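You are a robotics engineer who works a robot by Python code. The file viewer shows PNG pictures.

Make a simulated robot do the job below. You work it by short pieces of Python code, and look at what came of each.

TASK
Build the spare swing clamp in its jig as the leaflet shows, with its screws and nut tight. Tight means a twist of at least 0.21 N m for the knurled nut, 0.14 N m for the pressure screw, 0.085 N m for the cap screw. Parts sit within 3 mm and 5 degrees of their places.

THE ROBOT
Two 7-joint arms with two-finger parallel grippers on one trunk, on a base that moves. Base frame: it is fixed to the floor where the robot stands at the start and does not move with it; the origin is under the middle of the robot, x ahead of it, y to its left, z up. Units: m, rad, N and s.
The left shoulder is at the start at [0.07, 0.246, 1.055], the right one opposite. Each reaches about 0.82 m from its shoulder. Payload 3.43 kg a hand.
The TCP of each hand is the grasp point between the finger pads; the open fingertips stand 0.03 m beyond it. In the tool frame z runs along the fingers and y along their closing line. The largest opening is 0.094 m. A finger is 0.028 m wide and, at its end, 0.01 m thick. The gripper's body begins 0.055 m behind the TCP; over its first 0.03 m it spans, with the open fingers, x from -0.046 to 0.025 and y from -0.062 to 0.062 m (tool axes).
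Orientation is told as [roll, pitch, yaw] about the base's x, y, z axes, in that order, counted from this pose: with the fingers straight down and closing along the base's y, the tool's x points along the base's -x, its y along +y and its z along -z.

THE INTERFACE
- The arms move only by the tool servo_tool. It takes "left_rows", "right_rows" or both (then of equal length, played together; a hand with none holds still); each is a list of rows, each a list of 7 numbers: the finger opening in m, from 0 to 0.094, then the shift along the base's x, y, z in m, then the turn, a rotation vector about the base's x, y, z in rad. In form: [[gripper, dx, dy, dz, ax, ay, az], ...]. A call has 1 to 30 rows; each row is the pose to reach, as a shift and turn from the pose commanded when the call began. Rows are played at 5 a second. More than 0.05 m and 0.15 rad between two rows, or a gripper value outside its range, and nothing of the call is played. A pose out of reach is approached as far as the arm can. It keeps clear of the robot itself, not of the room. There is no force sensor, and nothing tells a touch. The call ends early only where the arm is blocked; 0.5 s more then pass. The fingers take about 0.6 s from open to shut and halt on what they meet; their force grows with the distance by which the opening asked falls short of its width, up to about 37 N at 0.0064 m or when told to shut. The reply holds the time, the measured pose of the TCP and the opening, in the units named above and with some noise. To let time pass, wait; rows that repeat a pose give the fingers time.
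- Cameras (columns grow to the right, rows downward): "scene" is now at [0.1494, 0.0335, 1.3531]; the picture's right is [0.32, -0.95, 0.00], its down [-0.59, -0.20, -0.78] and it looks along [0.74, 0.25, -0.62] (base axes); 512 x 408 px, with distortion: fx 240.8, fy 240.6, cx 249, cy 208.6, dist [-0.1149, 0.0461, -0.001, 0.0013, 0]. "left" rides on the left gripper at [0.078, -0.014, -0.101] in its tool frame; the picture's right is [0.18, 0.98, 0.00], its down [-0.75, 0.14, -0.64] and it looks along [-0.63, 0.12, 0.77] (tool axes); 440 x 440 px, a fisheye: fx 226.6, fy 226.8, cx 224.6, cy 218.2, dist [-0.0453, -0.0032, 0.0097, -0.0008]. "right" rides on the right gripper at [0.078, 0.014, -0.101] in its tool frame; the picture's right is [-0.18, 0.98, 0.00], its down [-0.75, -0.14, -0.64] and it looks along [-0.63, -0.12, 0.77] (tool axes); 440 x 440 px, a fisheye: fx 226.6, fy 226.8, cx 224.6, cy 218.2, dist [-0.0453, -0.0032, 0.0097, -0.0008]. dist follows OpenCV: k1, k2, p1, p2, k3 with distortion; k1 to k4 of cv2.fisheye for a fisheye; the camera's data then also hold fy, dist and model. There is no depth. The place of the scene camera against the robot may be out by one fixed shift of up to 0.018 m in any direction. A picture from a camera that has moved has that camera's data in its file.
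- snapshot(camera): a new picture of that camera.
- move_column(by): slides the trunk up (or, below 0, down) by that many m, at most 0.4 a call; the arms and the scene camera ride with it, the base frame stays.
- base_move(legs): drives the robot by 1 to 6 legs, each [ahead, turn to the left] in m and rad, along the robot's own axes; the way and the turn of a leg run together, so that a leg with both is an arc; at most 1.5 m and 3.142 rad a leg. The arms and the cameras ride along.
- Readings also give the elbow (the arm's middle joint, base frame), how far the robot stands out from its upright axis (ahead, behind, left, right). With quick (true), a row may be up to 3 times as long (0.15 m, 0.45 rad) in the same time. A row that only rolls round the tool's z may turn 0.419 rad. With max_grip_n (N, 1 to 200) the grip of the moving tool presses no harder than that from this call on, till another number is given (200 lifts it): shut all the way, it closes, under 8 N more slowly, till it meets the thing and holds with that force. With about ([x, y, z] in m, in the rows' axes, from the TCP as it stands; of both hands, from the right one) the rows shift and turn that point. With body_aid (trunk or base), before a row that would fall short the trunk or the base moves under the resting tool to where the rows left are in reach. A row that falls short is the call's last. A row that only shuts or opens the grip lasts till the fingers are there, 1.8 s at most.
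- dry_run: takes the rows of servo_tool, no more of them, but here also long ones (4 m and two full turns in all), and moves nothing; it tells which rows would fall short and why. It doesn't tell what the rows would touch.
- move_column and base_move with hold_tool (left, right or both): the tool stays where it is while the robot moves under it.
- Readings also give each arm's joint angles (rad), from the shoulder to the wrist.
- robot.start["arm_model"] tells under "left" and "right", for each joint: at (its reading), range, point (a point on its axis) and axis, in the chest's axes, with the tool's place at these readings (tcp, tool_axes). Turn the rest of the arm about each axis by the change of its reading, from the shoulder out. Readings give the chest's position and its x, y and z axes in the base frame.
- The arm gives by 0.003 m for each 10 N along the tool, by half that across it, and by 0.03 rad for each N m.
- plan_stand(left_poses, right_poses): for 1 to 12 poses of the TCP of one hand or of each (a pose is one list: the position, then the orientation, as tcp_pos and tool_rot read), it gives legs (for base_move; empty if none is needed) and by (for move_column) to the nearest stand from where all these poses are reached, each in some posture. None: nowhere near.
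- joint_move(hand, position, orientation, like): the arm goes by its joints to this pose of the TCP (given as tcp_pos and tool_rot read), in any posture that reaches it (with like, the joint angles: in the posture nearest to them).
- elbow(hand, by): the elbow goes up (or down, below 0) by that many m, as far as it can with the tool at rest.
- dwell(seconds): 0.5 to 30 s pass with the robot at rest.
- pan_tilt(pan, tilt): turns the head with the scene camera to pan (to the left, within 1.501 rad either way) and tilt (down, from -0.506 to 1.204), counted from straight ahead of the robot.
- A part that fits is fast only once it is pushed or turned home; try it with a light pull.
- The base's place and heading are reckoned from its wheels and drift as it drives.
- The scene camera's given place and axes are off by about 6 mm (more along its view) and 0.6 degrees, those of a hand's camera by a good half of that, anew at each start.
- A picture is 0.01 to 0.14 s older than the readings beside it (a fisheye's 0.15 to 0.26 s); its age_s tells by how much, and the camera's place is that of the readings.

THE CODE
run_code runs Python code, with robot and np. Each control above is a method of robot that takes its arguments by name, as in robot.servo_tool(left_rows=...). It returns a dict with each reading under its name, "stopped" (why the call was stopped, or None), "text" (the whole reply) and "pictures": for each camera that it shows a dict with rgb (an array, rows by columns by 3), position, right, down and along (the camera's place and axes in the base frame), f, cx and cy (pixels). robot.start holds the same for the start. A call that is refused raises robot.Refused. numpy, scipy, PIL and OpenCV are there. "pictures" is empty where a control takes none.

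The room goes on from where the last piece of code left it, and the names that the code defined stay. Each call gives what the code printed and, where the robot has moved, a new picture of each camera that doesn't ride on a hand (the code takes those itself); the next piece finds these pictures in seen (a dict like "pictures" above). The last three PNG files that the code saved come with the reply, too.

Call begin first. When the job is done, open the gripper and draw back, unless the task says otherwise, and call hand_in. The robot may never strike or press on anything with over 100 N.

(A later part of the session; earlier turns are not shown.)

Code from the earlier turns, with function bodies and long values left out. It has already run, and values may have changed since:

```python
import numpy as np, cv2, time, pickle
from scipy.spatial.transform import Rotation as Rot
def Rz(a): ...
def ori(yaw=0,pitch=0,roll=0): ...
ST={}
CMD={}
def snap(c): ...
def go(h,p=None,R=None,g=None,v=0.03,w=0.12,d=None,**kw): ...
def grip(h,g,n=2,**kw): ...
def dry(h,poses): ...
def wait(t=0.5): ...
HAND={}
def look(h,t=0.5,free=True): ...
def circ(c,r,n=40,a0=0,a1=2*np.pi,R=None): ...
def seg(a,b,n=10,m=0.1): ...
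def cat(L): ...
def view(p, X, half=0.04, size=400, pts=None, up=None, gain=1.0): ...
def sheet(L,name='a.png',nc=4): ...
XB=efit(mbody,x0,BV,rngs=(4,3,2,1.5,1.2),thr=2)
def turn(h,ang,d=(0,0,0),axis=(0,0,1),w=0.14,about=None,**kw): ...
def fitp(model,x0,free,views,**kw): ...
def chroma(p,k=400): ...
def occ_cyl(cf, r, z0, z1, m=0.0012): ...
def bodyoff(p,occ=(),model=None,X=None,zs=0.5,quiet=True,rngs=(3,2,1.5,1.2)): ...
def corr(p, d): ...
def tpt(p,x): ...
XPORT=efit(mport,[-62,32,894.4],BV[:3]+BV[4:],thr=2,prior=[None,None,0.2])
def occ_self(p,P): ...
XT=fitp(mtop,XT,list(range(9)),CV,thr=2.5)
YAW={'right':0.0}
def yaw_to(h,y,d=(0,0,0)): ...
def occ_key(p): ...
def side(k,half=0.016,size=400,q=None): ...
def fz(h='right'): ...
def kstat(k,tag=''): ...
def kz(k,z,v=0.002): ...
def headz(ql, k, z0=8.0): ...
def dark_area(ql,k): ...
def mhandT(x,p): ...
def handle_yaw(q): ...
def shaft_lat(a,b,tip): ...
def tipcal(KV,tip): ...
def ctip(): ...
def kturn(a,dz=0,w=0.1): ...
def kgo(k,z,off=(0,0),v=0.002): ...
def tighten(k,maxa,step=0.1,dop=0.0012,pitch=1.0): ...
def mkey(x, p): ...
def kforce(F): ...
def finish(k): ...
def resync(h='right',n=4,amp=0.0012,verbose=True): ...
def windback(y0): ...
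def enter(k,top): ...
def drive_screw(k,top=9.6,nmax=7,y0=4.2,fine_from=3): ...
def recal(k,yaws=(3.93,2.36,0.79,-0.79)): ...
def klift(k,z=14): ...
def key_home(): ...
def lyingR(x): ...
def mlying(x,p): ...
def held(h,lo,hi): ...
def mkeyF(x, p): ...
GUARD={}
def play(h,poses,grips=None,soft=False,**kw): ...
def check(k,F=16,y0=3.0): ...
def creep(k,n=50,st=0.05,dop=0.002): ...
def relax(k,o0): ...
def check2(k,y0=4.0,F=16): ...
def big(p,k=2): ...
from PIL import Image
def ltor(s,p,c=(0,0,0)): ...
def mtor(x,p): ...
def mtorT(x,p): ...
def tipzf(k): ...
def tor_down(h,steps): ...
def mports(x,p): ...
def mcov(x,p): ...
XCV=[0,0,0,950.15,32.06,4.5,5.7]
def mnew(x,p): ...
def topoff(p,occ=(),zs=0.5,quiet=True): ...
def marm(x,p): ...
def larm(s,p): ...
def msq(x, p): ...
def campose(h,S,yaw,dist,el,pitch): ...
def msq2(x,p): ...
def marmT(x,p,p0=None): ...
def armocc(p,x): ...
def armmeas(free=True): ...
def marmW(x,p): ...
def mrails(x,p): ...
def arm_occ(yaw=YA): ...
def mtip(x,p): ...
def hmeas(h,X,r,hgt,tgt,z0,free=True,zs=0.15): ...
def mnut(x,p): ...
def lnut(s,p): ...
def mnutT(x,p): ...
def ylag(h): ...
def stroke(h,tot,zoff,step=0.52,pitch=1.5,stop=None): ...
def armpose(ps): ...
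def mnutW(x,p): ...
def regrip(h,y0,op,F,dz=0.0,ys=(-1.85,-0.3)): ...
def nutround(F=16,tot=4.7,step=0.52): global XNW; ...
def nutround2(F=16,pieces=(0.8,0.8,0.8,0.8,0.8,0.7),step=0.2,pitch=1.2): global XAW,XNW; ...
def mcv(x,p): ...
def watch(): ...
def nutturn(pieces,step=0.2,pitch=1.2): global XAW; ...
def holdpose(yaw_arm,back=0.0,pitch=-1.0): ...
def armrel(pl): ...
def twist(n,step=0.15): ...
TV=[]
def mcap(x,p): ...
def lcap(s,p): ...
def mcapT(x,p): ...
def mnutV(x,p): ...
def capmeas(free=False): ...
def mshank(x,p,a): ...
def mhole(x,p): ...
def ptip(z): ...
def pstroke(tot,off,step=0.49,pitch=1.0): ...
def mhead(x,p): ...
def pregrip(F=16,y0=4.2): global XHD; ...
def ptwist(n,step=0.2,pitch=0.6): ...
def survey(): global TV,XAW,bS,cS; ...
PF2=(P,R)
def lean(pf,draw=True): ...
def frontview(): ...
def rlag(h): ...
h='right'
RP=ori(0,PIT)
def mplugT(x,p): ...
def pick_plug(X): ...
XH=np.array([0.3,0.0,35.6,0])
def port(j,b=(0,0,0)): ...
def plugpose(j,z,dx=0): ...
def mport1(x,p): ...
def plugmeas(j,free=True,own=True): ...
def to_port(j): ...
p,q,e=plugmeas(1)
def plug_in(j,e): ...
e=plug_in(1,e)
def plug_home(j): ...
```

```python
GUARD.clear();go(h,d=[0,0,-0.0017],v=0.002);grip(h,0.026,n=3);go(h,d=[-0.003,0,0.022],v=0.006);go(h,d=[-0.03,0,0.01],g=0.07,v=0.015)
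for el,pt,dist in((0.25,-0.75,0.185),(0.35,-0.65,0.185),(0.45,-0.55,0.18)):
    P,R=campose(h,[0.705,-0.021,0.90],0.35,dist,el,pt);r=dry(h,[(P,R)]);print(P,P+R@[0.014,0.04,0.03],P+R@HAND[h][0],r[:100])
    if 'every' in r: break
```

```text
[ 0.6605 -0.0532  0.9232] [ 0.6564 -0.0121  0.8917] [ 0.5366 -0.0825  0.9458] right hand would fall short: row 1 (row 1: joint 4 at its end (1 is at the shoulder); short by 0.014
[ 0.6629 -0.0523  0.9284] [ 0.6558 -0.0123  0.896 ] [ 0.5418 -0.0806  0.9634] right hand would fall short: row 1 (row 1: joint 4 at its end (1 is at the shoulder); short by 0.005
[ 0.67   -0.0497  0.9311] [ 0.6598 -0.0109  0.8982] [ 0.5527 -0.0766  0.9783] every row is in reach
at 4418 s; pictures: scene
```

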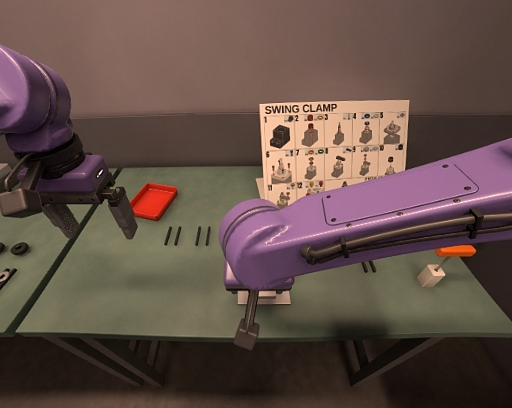

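```python
PL2=campose('left',[0.70,-0.005,0.90],-1.5,0.235,0.13,-0.85);P,R=PL2;print(P,P+R@[0.014,0.05,0.03],P+R@HAND['left'][0],dry('left',[(P,R)])[:100])
go('left',[0.69,0.17,1.02],ori(-1.5,-0.5),w=0.14,g=0.094);go('left',P+[0,0.02,0.04],R,w=0.14);go('left',P,R,v=0.015);YAW['left']=-1.5
def mblock(x,p):
    cb=np.r_[XB[:2],0]/1e3+[x[0]/1e3,0,x[1]/1e3];R_=Rz(XB[3]/1e3);xf,w,zt=XPORT/1e3
    return cat([seg(cb+R_@[xf,w,zt],cb+R_@[-0.034,w,zt],10),seg(cb+R_@[xf,w,0.878],cb+R_@[xf,w,zt],8),seg(cb+R_@[xf,w,zt],cb+R_@[xf,-w,zt],8)])
b=look('left');pj=port(1)*1e3
sheet([view(b,port(1)+[0,0,0.005],0.03,700,gain=1.6,pts=[((0,255,255),mblock([0,0],b)[0]),((255,255,0),mcap([pj[0],pj[1],907.4,894.6,8.4],b)[0])]),view(b,port(1)+[0,0,0.005],0.03,700,gain=2.2)])
```

```text
[0.7067 0.0969 0.9245] [0.7575 0.0872 0.8942] [0.6835 0.2274 0.9305] every row is in reach
at 4424 s; pictures: scene, a.png
```

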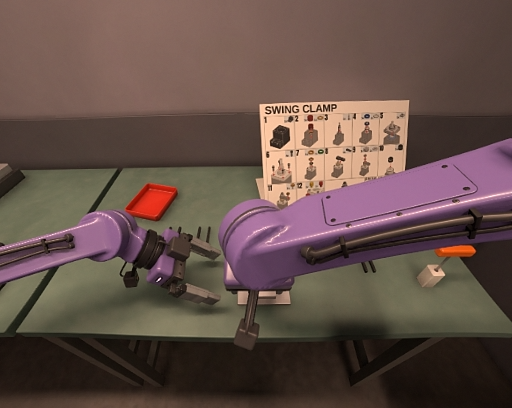

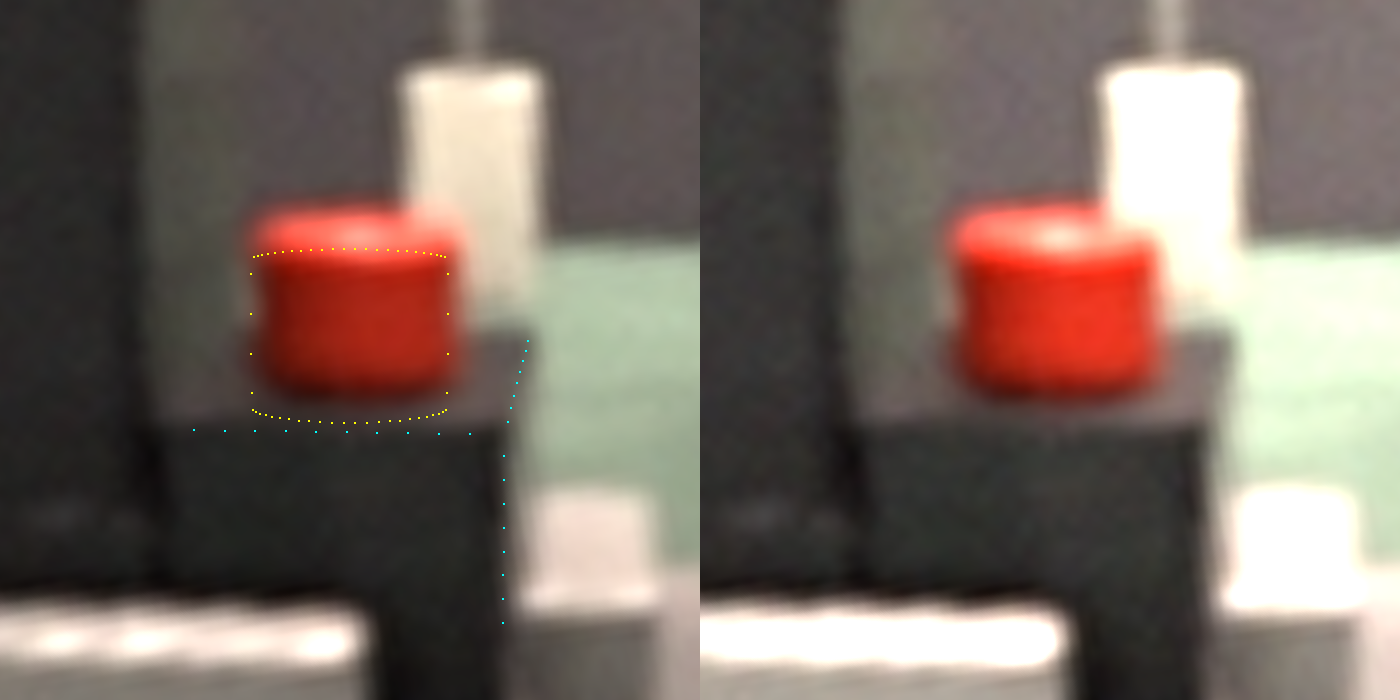

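```python
def plug_z(b,j):
    pj=port(j)*1e3;x=fitp(mcap,[pj[0],pj[1],910.5,896.5,8.4],[0,2,3],[chroma(b)],quiet=True);k=fitp(mblock,[0,0.7],[0,1],[b],quiet=True)
    print('plug top %.1f bottom %.1f block top %.1f'%(x[2],x[3],XPORT[2]+k[1]));return view(b,port(j)+[0,0,0.005],0.025,450,gain=1.8,pts=np.r_[mcap(x,b)[0],mblock(k,b)[0]])
def tipP(j,z,dx=-2.0): return np.r_[port(j)[:2]+[dx/1e3,0],z/1e3]-RP[:,2]*0.03
def press(j,maxlag=9):
    go(h,tipP(j,925,-12),RP,g=0.0,v=0.01);wait(0.6);resync(h,amp=0.001);go(h,tipP(j,916),v=0.004)
    for i in range(14):
        go(h,d=[0,0,-0.0013],v=0.002);wait(0.5);l=(fz(h)-CMD[h][0])*1e3;print('%.1f/%.1f'%((fz(h)+RP[:,2]*0.03)[2]*1e3,l[2]),end=' ')
        if l[2]>maxlag: break
    im=view(look('left',free=False),port(j)+[0,0,0.01],0.03,450,gain=1.8);print(np.round(l,1))
    go(h,tipP(j,920),v=0.005);go(h,tipP(j,930,-25),v=0.01);return im
im0=plug_z(b,1);im1=press(1);b2=look('left');sheet([im0,im1,plug_z(b2,1)])
```

```text
plug top 911.8 bottom 896.8 block top 895.6
resync [0.22 0.28 0.6 ] rot [-0.8  3.5 -0.8]
914.3/-0.4 913.4/0.0 911.8/-0.3 911.6/0.8 911.5/2.0 911.8/3.6 911.0/4.1 910.8/5.2 910.9/6.6 910.9/7.9 911.0/9.3 [-1.7  0.4  9.3]
plug top 910.9 bottom 896.3 block top 895.2
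at 4446 s; pictures: scene, a.png
```

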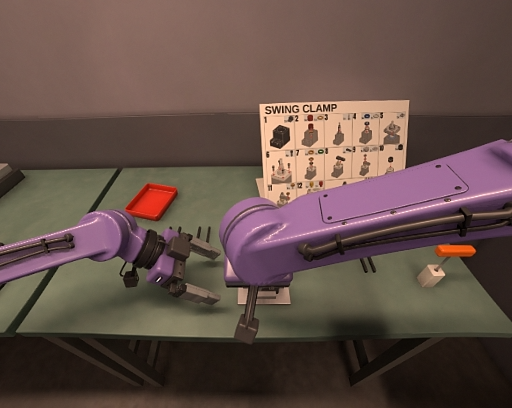

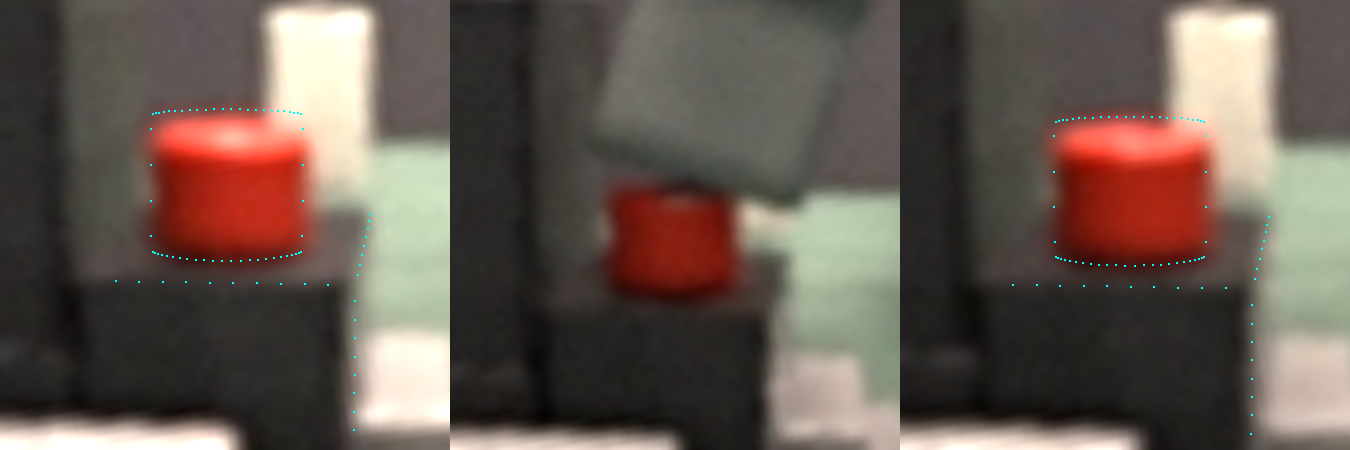

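```python
go(h,d=[-0.01,0,0.0],g=0.03);go(h,[CMD[h][0][0],CMD[h][0][1],1.06]);go(h,[0.68,-0.22,1.07]);go(h,[0.84,-0.34,1.07]);go(h,[0.843,-0.3657,0.99])
xa,xb,p2=pick_plug([854.5,-365.7])
```

```text
fit [ 855.02 -365.65] med res 0.23 n 50 / 56
fit [ 854.96 -365.6 ] med res 0.43 n 55 / 56
corr [ 0.2783 -0.2102 -4.2033]
closed 0.016 [ 844.2696 -365.5617  914.8888]
fit [ 853.62 -364.31] med res 0.19 n 23 / 56
inhand [ 0.9941  1.2177 35.1433  0.    ]
[0.1 0.8 0. ] [-0.   0.1 -0.2] [-0.2 -0.  -0.2] [-0.8 -0.1 -0.3] [-0.6  1.  -0.3] fit [1.31 1.35] med res 0.27 n 24 / 56
open 0.016
at 4470 s; pictures: scene, a.png
```

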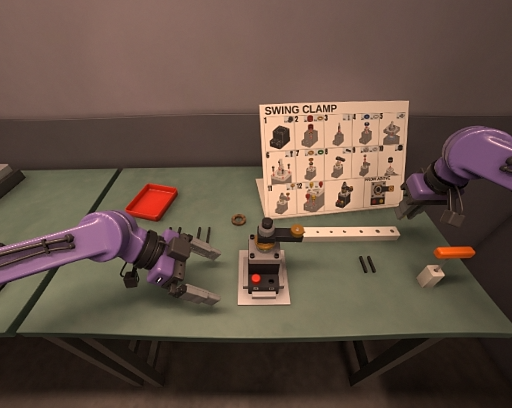

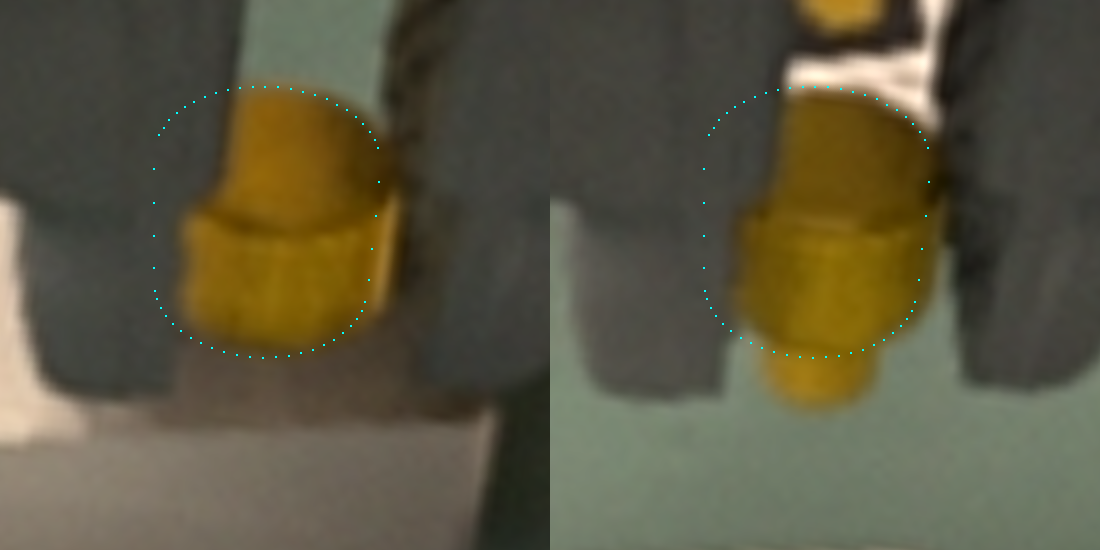

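```python
XH=np.array([0.2,0.0,35.4,0]);GUARD['right']=(0.015,0.018)
def plugmeas(j,free=True,own=True):
    p=look(h,free=free);c_=tpt(p,XH)
    occ=[occ_cyl(c_,0.009,0,0.014),occ_cyl(c_,0.0055,-0.011,0),occ_self,occ_cyl(port(1),0.009,0,0.016)]
    d=bodyoff(p,occ,lambda x,p_:mports([0,0,0],p_),XT,zs=0.05);q=corr(p,d);e=(tpt(q,XH)-port(j))*1e3
    s='d %s err %s raw %s lag %s'%(np.round(d,2),np.round(e,2),np.round((c_-port(j))*1e3,2),np.round((fz(h)-CMD[h][0])*1e3,1))
    if own: xo=fitp(mport1,port(j)[:2]*1e3,[0,1],[p],quiet=True);s+=' direct %s'%np.round(c_[:2]*1e3-xo,2)
    print(s);return p,q,e
to_port(-1);p,q,e=plugmeas(-1)
sheet([view(p,port(-1)+[0,0.012,0.015],0.045,700,gain=1.6,pts=[((0,255,255),mports([0,0,0],p)[0]),((255,255,0),mplugT(XH,p)[0])]),view(look('left'),port(-1)+[0,0,0.015],0.035,700,gain=1.8,pts=np.array([port(-1)+[0,0,z/1e3] for z in range(0,40,4)]))])
```

```text
resync [ 0.56  0.12 -0.03] rot [-2.4 -3.4  4.3]
d [ 1.11 -0.1   0.    0.14] err [-2.2   0.5  25.33] raw [-1.09  0.4  25.33] lag [-1.   0.5 -0.8] direct [-2.35  0.56]
at 4486 s; pictures: scene, a.png
```

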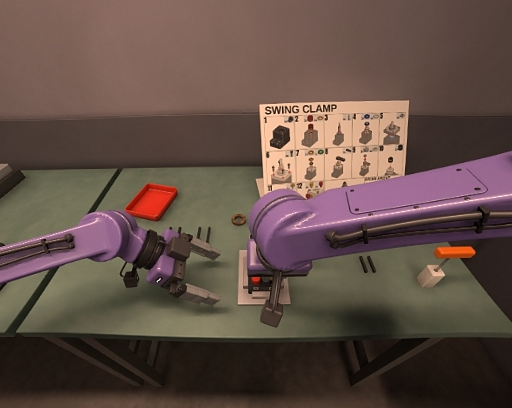

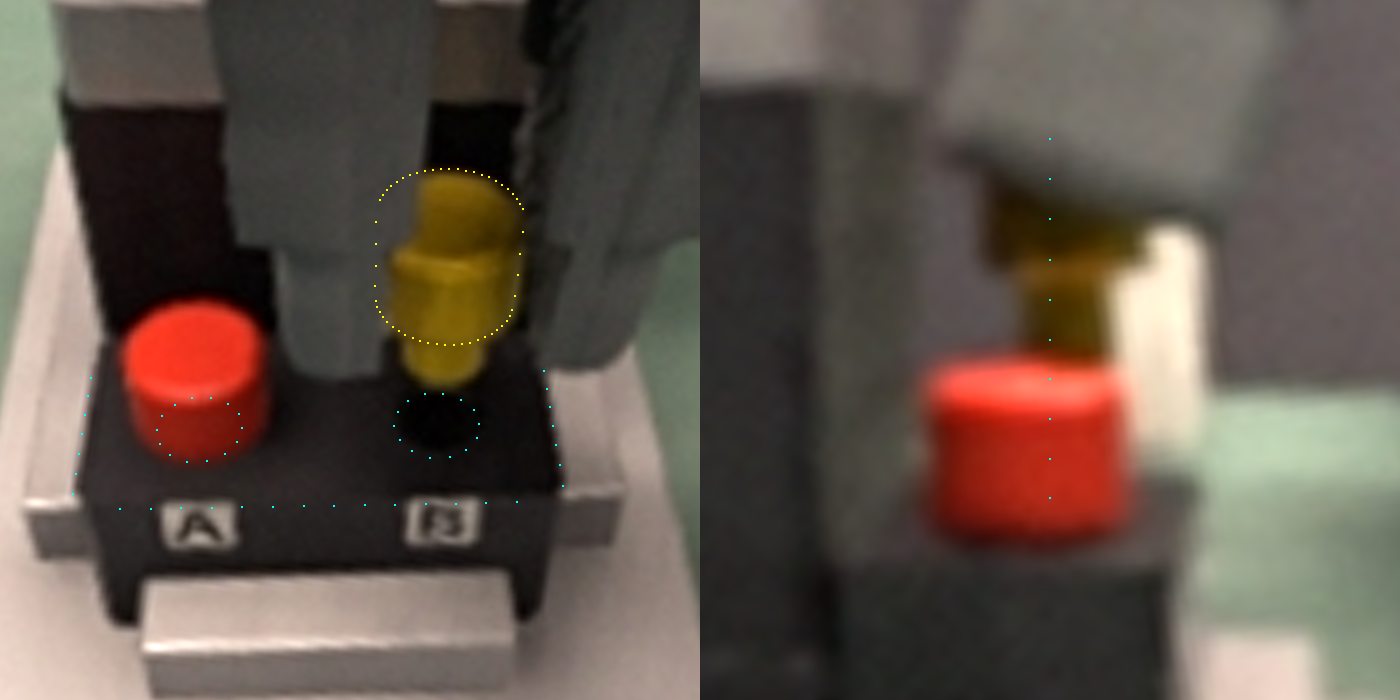

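```python
e=plug_in(-1,e*[0.9,1,1])
```

```text
d [ 1.16 -0.02 -0.    0.16] err [-0.82 -0.4  14.88] raw [ 0.34 -0.42 14.88] lag [-1.2 -0.3 -1.3]
d [ 1.21  0.07 -0.    1.13] err [-0.76 -0.35 14.94] raw [ 0.47 -0.34 14.94] lag [-1.5 -0.6 -1.3]
d [1.99 0.24 0.   0.59] err [-0.32 -0.43 15.44] raw [ 1.68 -0.22 15.44] lag [-0.1 -0.6 -0.4]
d [1.66 0.22 0.   7.7 ] err [-0.15 -0.04 12.25] raw [ 1.63 -0.19 12.25] lag [ 0.1 -0.8 -0.5]
d [ 1.   -0.42  0.    0.5 ] err [-0.89  0.16 10.62] raw [ 0.12 -0.29 10.63] lag [-1.8 -0.5 -0.3]
d [ 1.16  0.63 -0.    0.54] err [-0.74  0.29  7.95] raw [0.43 0.89 7.95] lag [-1.3  0.6 -1. ]
d [ 1.73  0.23  0.   -0.07] err [-0.81  0.01  6.83] raw [0.93 0.25 6.83] lag [-0.7 -0.1  0.3]
d [ 0.47  0.13  0.   -0.39] err [-0.28  0.27  4.05] raw [0.19 0.42 4.05] lag [-1.5  0.2 -0.4]
d [0.41 0.43 0.   0.13] err [-0.95  0.29  3.13] raw [-0.54  0.71  3.13] lag [-2.4  0.3  0.2]
at 4496 s; pictures: scene, a.png
```

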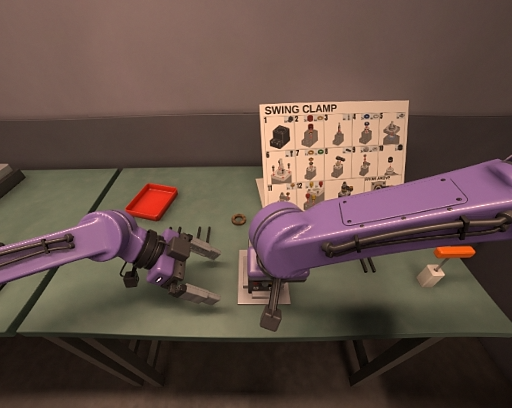

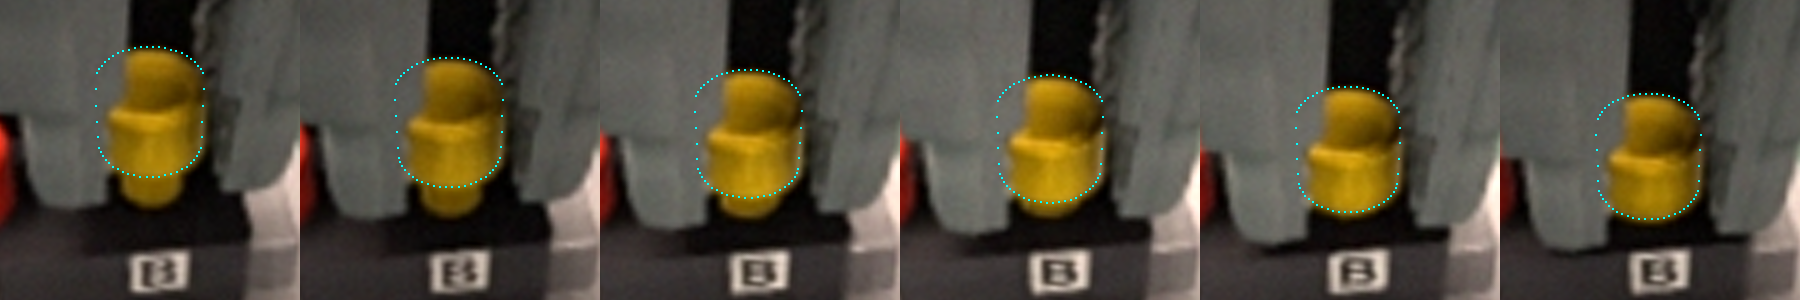

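```python
go(h,d=[-0.0008,0,0],v=0.002);plug_home(-1)
```

```text
z 3.0 [-1.6  0.4  1.5] 0.0161
z 2.9 [-1.6  0.3  2.7] 0.0161
z 3.0 [-1.4  0.2  3.9] 0.0161
z 2.8 [-1.4  0.2  4.9] 0.0163
z 3.0 [-1.   0.4  6.3] 0.0165
pull
z -0.0 [-1.1 -0.3 -2.8]
at 4504 s; pictures: scene, a.png
```

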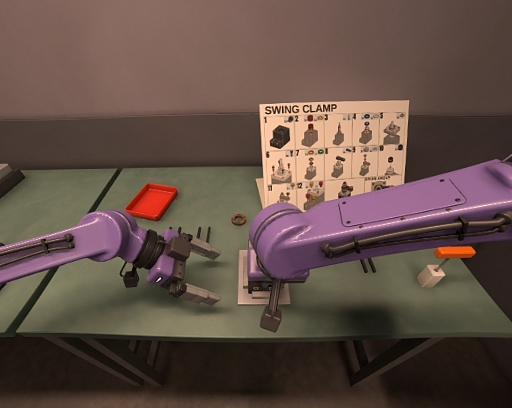

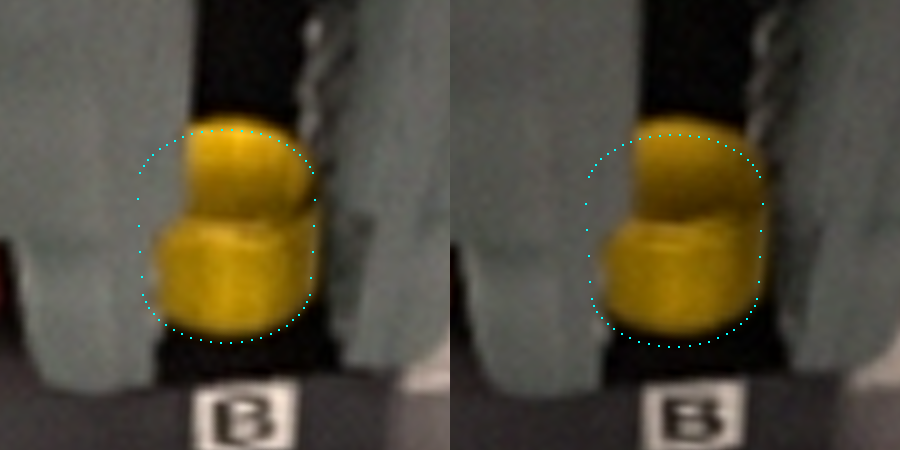

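```python
GUARD.clear();go(h,d=[0,0,-0.0025],v=0.002);grip(h,0.022,n=3);go(h,d=[-0.003,0,0.025],v=0.006);go(h,d=[-0.015,0,0.005],v=0.015)
b=look('left');im0=view(b,port(-1)+[0,0,0.005],0.025,450,gain=1.8)
im1=press(-1);go(h,d=[-0.015,0,0.01],g=0.07);a=look(h)
xs=[fitp(mcap,[port(j)[0]*1e3+0.5,port(j)[1]*1e3,910,896,8.4],[1,2,3],[chroma(a)]) for j in(1,-1)]
sheet([im0,im1,view(look('left'),port(-1)+[0,0,0.005],0.025,450,gain=1.8),view(a,[0.705,-0.021,0.90],0.04,450,gain=1.8,pts=np.r_[mcap(xs[0],a)[0],mcap(xs[1],a)[0]])])
```

```text
resync [-1.04  0.29 -0.23] rot [1.  0.3 3.7]
914.4/-0.3 914.4/1.0 912.1/0.0 912.0/1.2 911.7/2.2 911.8/3.6 911.4/4.5 911.4/5.8 910.8/6.5 911.1/8.1 911.4/9.7 [-0.2  0.1  9.7]
fit [ -5.12 911.64 896.25] med res 0.11 n 41 / 56
fit [-36.84 910.99 895.06] med res 0.14 n 53 / 56
at 4533 s; pictures: scene, a.png
```

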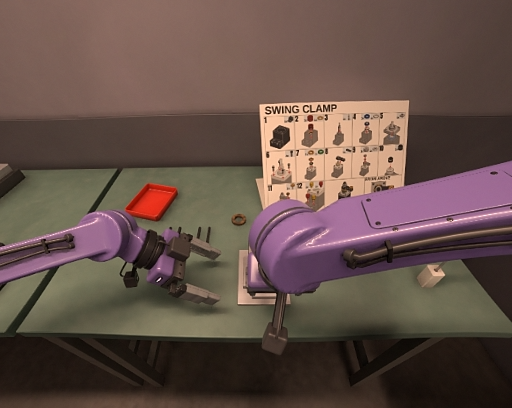

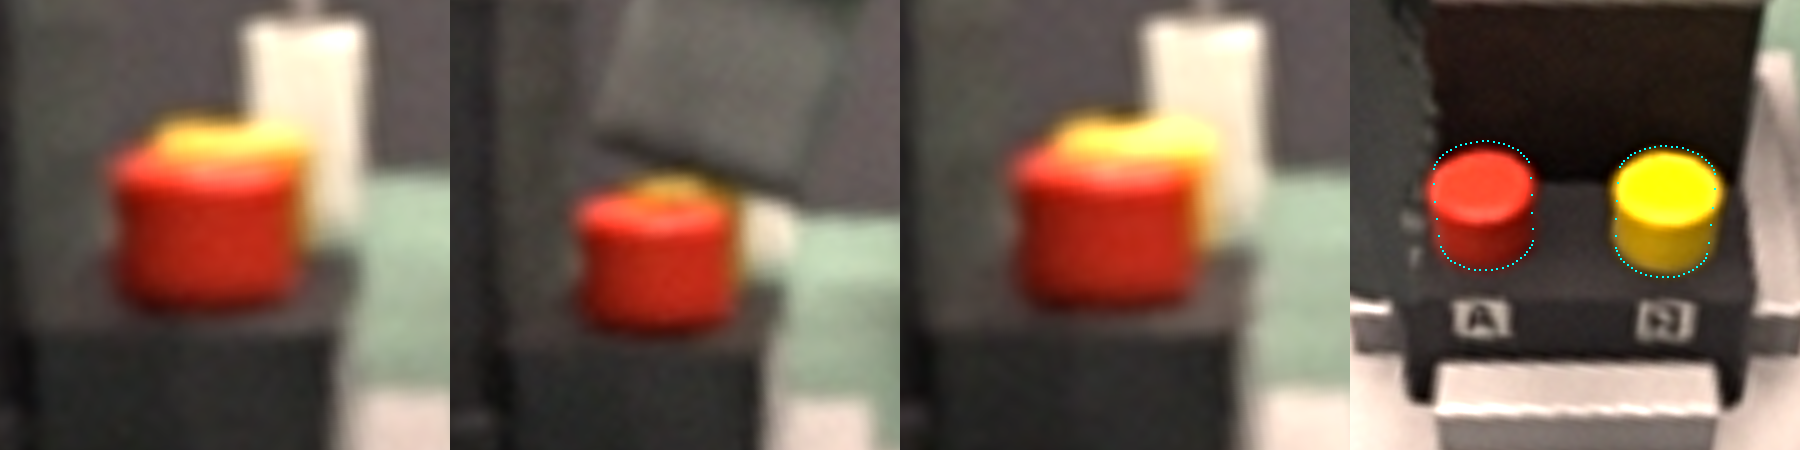

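```python
go(h,d=[-0.005,0,0.0]);go(h,[CMD[h][0][0],CMD[h][0][1],1.06]);go(h,[0.66,-0.26,1.10],ori(0),g=0.094,w=0.14)
go('left',PL2[0]+[0,0.03,0.06],PL2[1]);go('left',[0.70,0.14,1.10],ori(-1.5),w=0.14);h='left'
XAW=np.array([752.8,-22.3,981.5,-1575,5,0]);XNW=np.array([752.7,-22.5,999.5]);XHD=np.array([752.5,-81.5,996.5]);survey();print(XB[:2]+cS[:2])
pf=frontview();sheet([lean(pf),view(pf,[0.74,-0.03,0.95],0.10,600,gain=1.3)],name='b.png')
```

```text
fit [  752.1    -19.49   981.57 -1583.97    24.18] med res 0.28 n 323 / 420
fit [-0.12 -0.26  1.48] med res 0.29 n 401 / 480
fit [-0.17 -0.49 -2.7 ] med res 0.37 n 122 / 168
cover yaw -3.5175221000048755 ports yaw -7.701470097100982
fit [752.21 -23.81 998.12] med res 0.26 n 132 / 192
fit [750.24 -81.84 997.25] med res 0.33 n 190 / 224
screw seen from nut -33.819563452103466 arm -13.178018931773522
[752.5877 -21.5724]
screws [-0.31  4.5 ] {'brass': (np.float64(-1.44), np.float64(20.3)), 'nut': (np.float64(-2.7), np.float64(15.1)), 'cap': (np.float64(-3.68), np.float64(9.6))}
at 4565 s; pictures: scene, a.png, b.png
```

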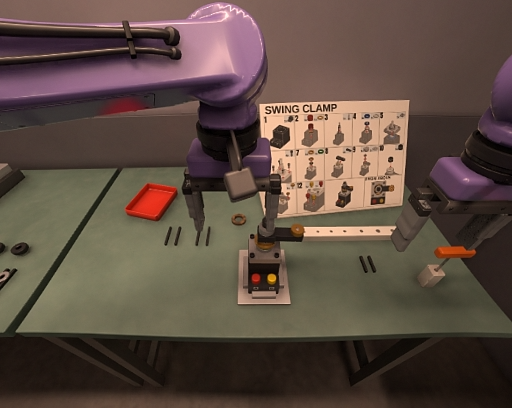

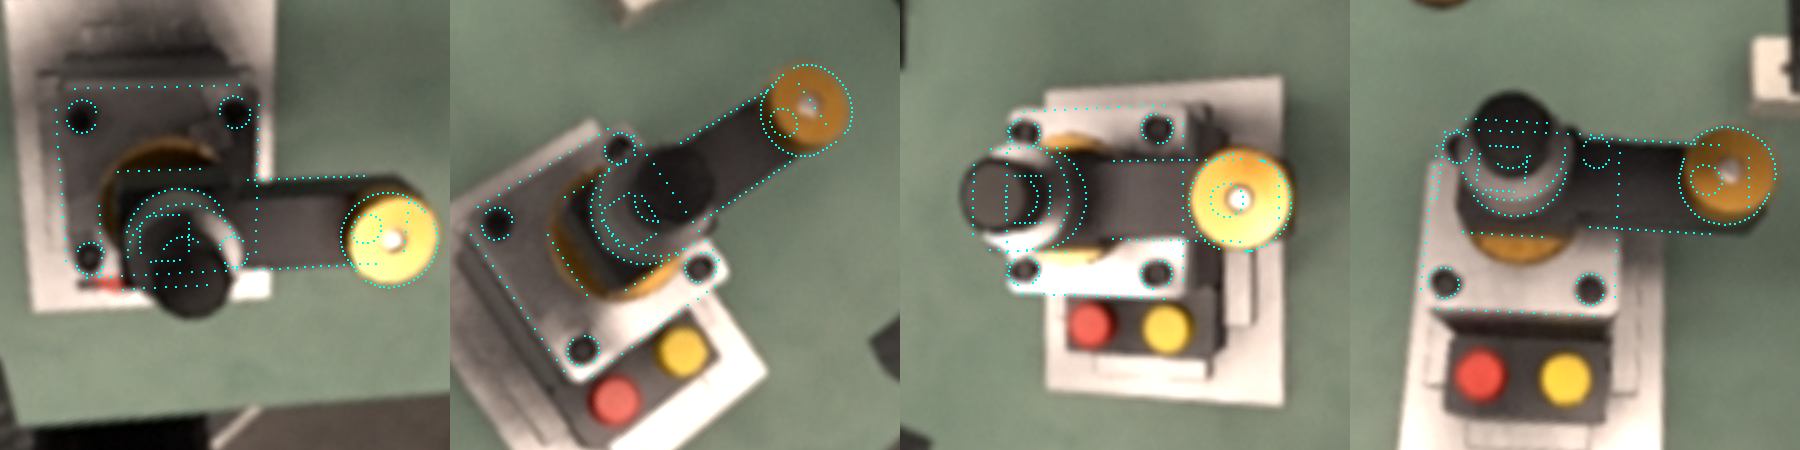

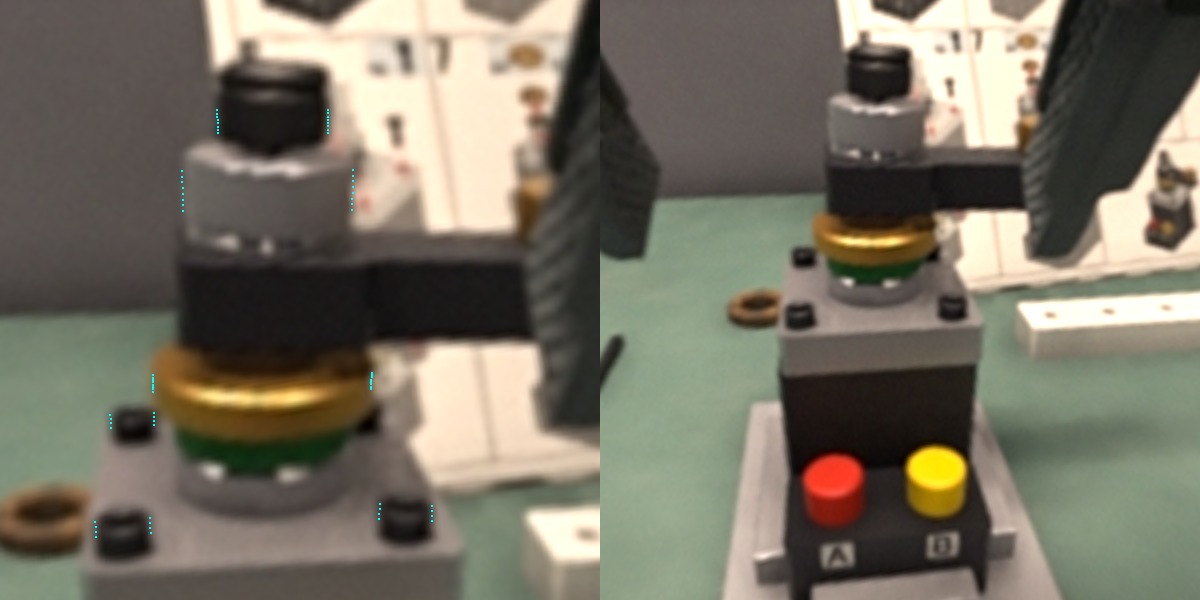

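```python
def upright(y0=-0.0238,x0=0.7523,ya0=-1.595,n=4,roll0=0.025,dyaw=0.02):
    go(h,[x0,y0,1.09],g=0.094);yaw_to(h,ya0);go(h,[x0,y0,1.05],g=0.042,v=0.01);resync(h,verbose=False)
    R_=Rot.from_rotvec([roll0,0,0]).as_matrix()@ori(ya0);go(h,[x0,y0,1.0145],R_,v=0.005)
    grip(h,0.0,n=6,max_grip_n=15);grip(h,0.0,n=2,max_grip_n=200);wait(0.5);print(ST['left_opening'],np.round(rlag(h)),np.round((fz(h)-CMD[h][0])*1e3,1))
    turn(h,dyaw,w=0.02);YAW[h]+=dyaw
    for i in range(n):
        turn(h,-0.01,axis=(1,0,0),w=0.02,about=np.array([0.7527,-0.0215,0.948]));p=look(h,free=False);cc=fitp(mcov,XCV,[0,1,2],[p],quiet=True)
        print('rlag',np.round(rlag(h)),'open',ST['left_opening'],np.round((fz(h)-CMD[h][0])*1e3,1),'tcp',np.round(p['fp']*1e3,1),'cover',np.round(XB[:2]+cc[:2],1),round(XB[3]+cc[2],1))
    turn(h,0.008,axis=(1,0,0),d=[0,0.0004,0],w=0.02,about=np.array([0.7527,-0.0215,0.948]));wait(0.5)
    grip(h,0.044,n=3);go(h,d=[0,0,0.06],v=0.01);go(h,CMD[h][0],ori(YAW[h]))
upright()
go(h,[CMD[h][0][0],CMD[h][0][1],1.10]);go(h,[0.69,0.0,1.10],ori(-0.12),g=0.094,w=0.14);go(h,PF2[0]+[0,0,0.05],PF2[1],w=0.14);go(h,*PF2,v=0.015);YAW['left']=-0.12;ims=[]
for i in range(4):
    ims.append(lean(look(h)))
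    if i<3: wait(30)
sheet([ims[0],ims[1],ims[3]])
```

```text
0.0299 [3. 2. 2.] [ 0.4  0.9 -0.9]
rlag [ 6. -2.  1.] open 0.0299 [ 0.   0.7 -1. ] tcp [ 752.4  -22.4 1013.3] cover [752.7 -20.5] -4.7
rlag [ 9. -1. -1.] open 0.0299 [ 0.1 -0.2  0. ] tcp [ 752.2  -22.3 1014.1] cover [752.5 -21.3] -3.2
rlag [9. 2. 0.] open 0.0299 [ 0.5 -0.  -0.2] tcp [ 752.5  -21.7 1013.9] cover [752.4 -21.3] -0.7
rlag [14.  6. -1.] open 0.0299 [ 0.5 -0.5 -0.2] tcp [ 752.4  -21.3 1014.1] cover [752.1 -21.4] -5.5
screws [-0.43  4.5 ] {'brass': (np.float64(-1.1), np.float64(20.4)), 'nut': (np.float64(-1.44), np.float64(14.9)), 'cap': (np.float64(-1.98), np.float64(9.4))}
screws [-0.47  4.5 ] {'brass': (np.float64(-1.06), np.float64(20.4)), 'nut': (np.float64(-1.45), np.float64(14.9)), 'cap': (np.float64(-2.01), np.float64(9.4))}
screws [-0.5   4.51] {'brass': (np.float64(-1.03), np.float64(20.4)), 'nut': (np.float64(-1.38), np.float64(14.9)), 'cap': (np.float64(-1.97), np.float64(9.5))}
screws [-0.48  4.49] {'brass': (np.float64(-1.01), np.float64(20.4)), 'nut': (np.float64(-1.41), np.float64(14.9)), 'cap': (np.float64(-2.02), np.float64(9.4))}
at 4690 s; pictures: scene, a.png
```

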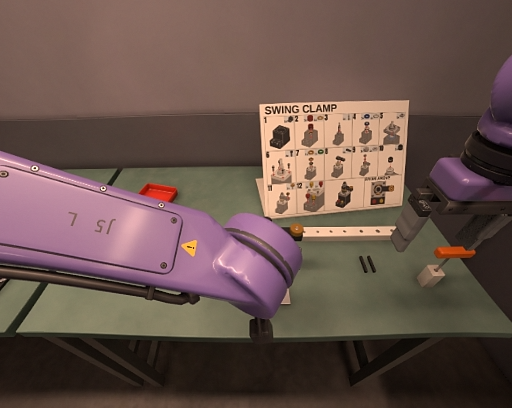

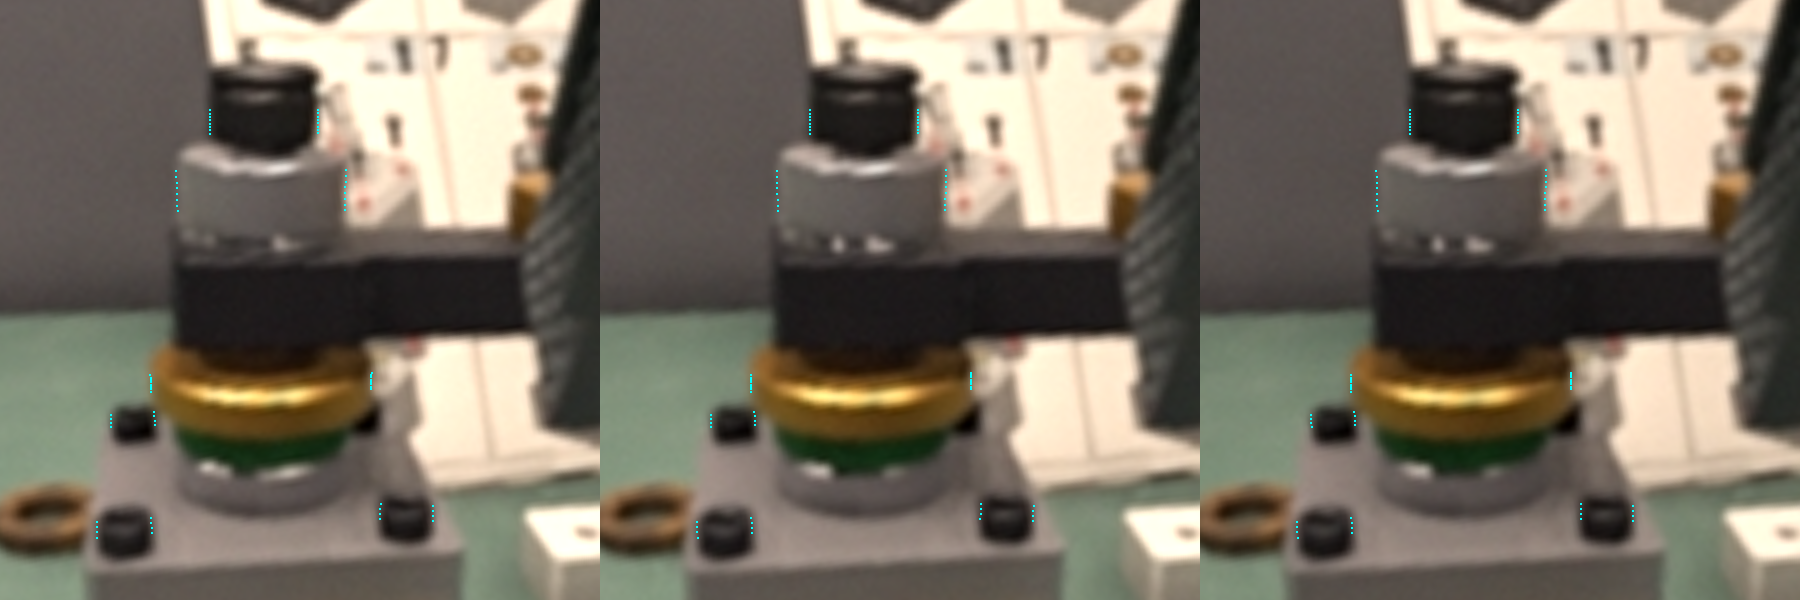

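```python
go(h,d=[0,0,0.06]);go(h,[0.70,0.03,1.10],ori(0),w=0.14);YAW['left']=0
XAW=np.array([752.6,-22.6,981.3,-1575,5,0]);XNW=np.array([752.6,-22.6,999.3]);XHD=np.array([752.3,-81.3,996.8]);survey();print(XB[:2]+cS[:2])
xc=fitp(mcap,[752.6,-23,1027,1014,9.5],[0,1,2],TV)
```

```text
fit [  753.05   -20.89   980.51 -1585.44   -15.73] med res 0.28 n 320 / 420
fit [ 0.16 -0.64 -0.48] med res 0.32 n 409 / 480
fit [ 0.3  -0.72 -4.17] med res 0.35 n 121 / 168
cover yaw -5.4822227466651645 ports yaw -9.173403528371434
fit [753.21 -22.71 998.09] med res 0.18 n 143 / 192
fit [751.05 -81.25 997.93] med res 0.26 n 188 / 224
screw seen from nut -36.905985942829346 arm -14.640531662964122
[752.8754 -21.9564]
fit [ 753.13  -23.25 1026.93] med res 0.20 n 211 / 224
at 4711 s; pictures: scene, a.png
```

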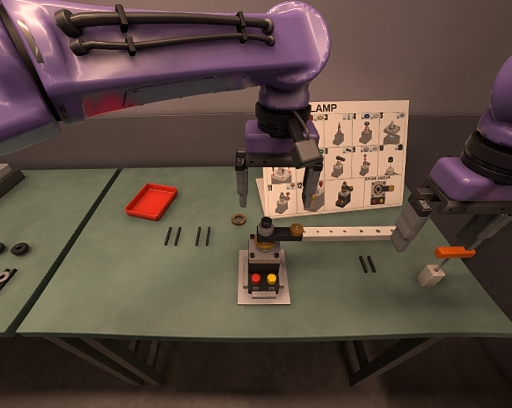

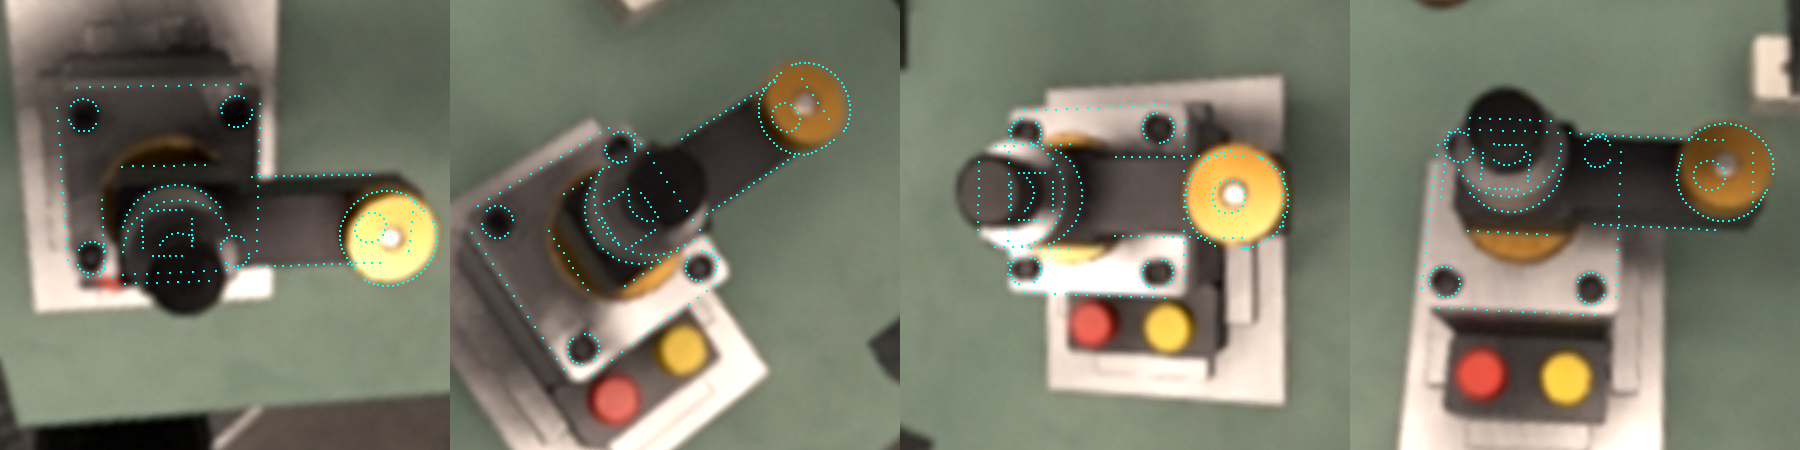

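```python
upright(y0=-0.0228,x0=0.7529,ya0=-1.590,n=2,roll0=0.005,dyaw=0.032)
XAW=np.array([752.9,-22.6,981.3,-1570,0,0]);XNW=np.array([752.9,-22.6,999.3]);XHD=np.array([752.6,-81.0,997.3]);survey();print(XB[:2]+cS[:2])
xc=fitp(mcap,[752.9,-23,1027,1014,9.5],[0,1,2],TV)
```

```text
0.0294 [ 0. -1.  4.] [ 0.6 -1.6 -0. ]
rlag [ 5.  1. -0.] open 0.0293 [ 0.7 -1.8 -0. ] tcp [ 753.6  -24.1 1013.7] cover [753.3 -21.7] -7.7
rlag [ 9.  2. -2.] open 0.0293 [ 0.2 -2.4 -0.4] tcp [ 753.   -23.6 1013.9] cover [752.6 -21.7] -8.2
fit [  753.04   -21.02   979.58 -1568.84   -30.26] med res 0.32 n 319 / 420
fit [-0.06 -0.2  -0.72] med res 0.33 n 394 / 480
fit [ -0.18  -1.4  -28.16] med res 0.33 n 118 / 168
cover yaw -5.717958089382617 ports yaw -33.15825440943726
fit [753.07 -22.62 998.12] med res 0.32 n 145 / 192
fit [752.24 -81.24 997.03] med res 0.32 n 186 / 224
screw seen from nut -14.106319702096304 arm 1.9522527770136548
[752.6536 -21.5147]
fit [ 752.79  -23.5  1026.82] med res 0.29 n 214 / 224
at 4749 s; pictures: scene, a.png
```

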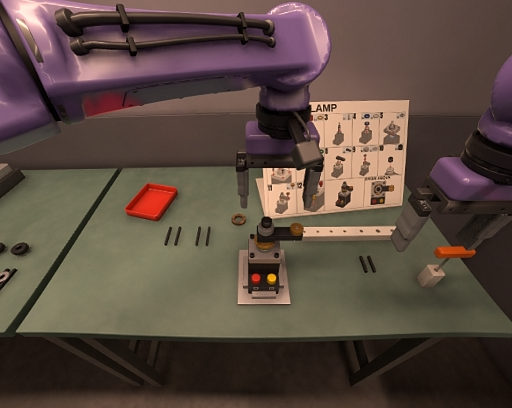

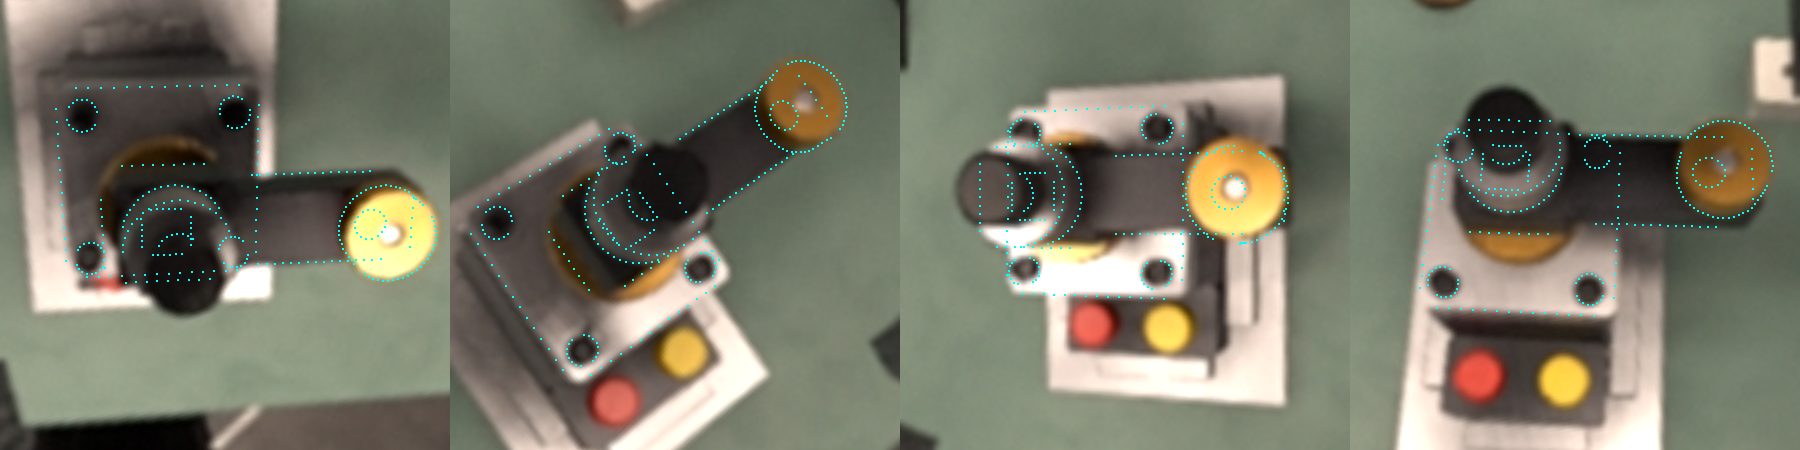

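```python
pf=frontview();im=lean(pf)
go('left',[0.62,0.28,1.12],ori(0),g=0.094);go('right',[0.62,-0.27,1.13],ori(0),g=0.094);wait(3)
sc=snap('scene');pl=look('left');pr=look('right')
sheet([im,view(sc,[0.75,-0.03,0.94],0.10,600,gain=1.3),view(pr,[0.75,-0.33,0.90],0.13,600,gain=1.3)])
Image.fromarray(big(sc,3)).save('b.png');print(ST['left_opening'],ST['right_opening'])
```

```text
screws [0.58 4.56] {'brass': (np.float64(-0.95), np.float64(20.5)), 'nut': (np.float64(-1.52), np.float64(15.0)), 'cap': (np.float64(-2.29), np.float64(9.4))}
0.0937 0.0939
at 4765 s; pictures: scene, a.png, b.png
```

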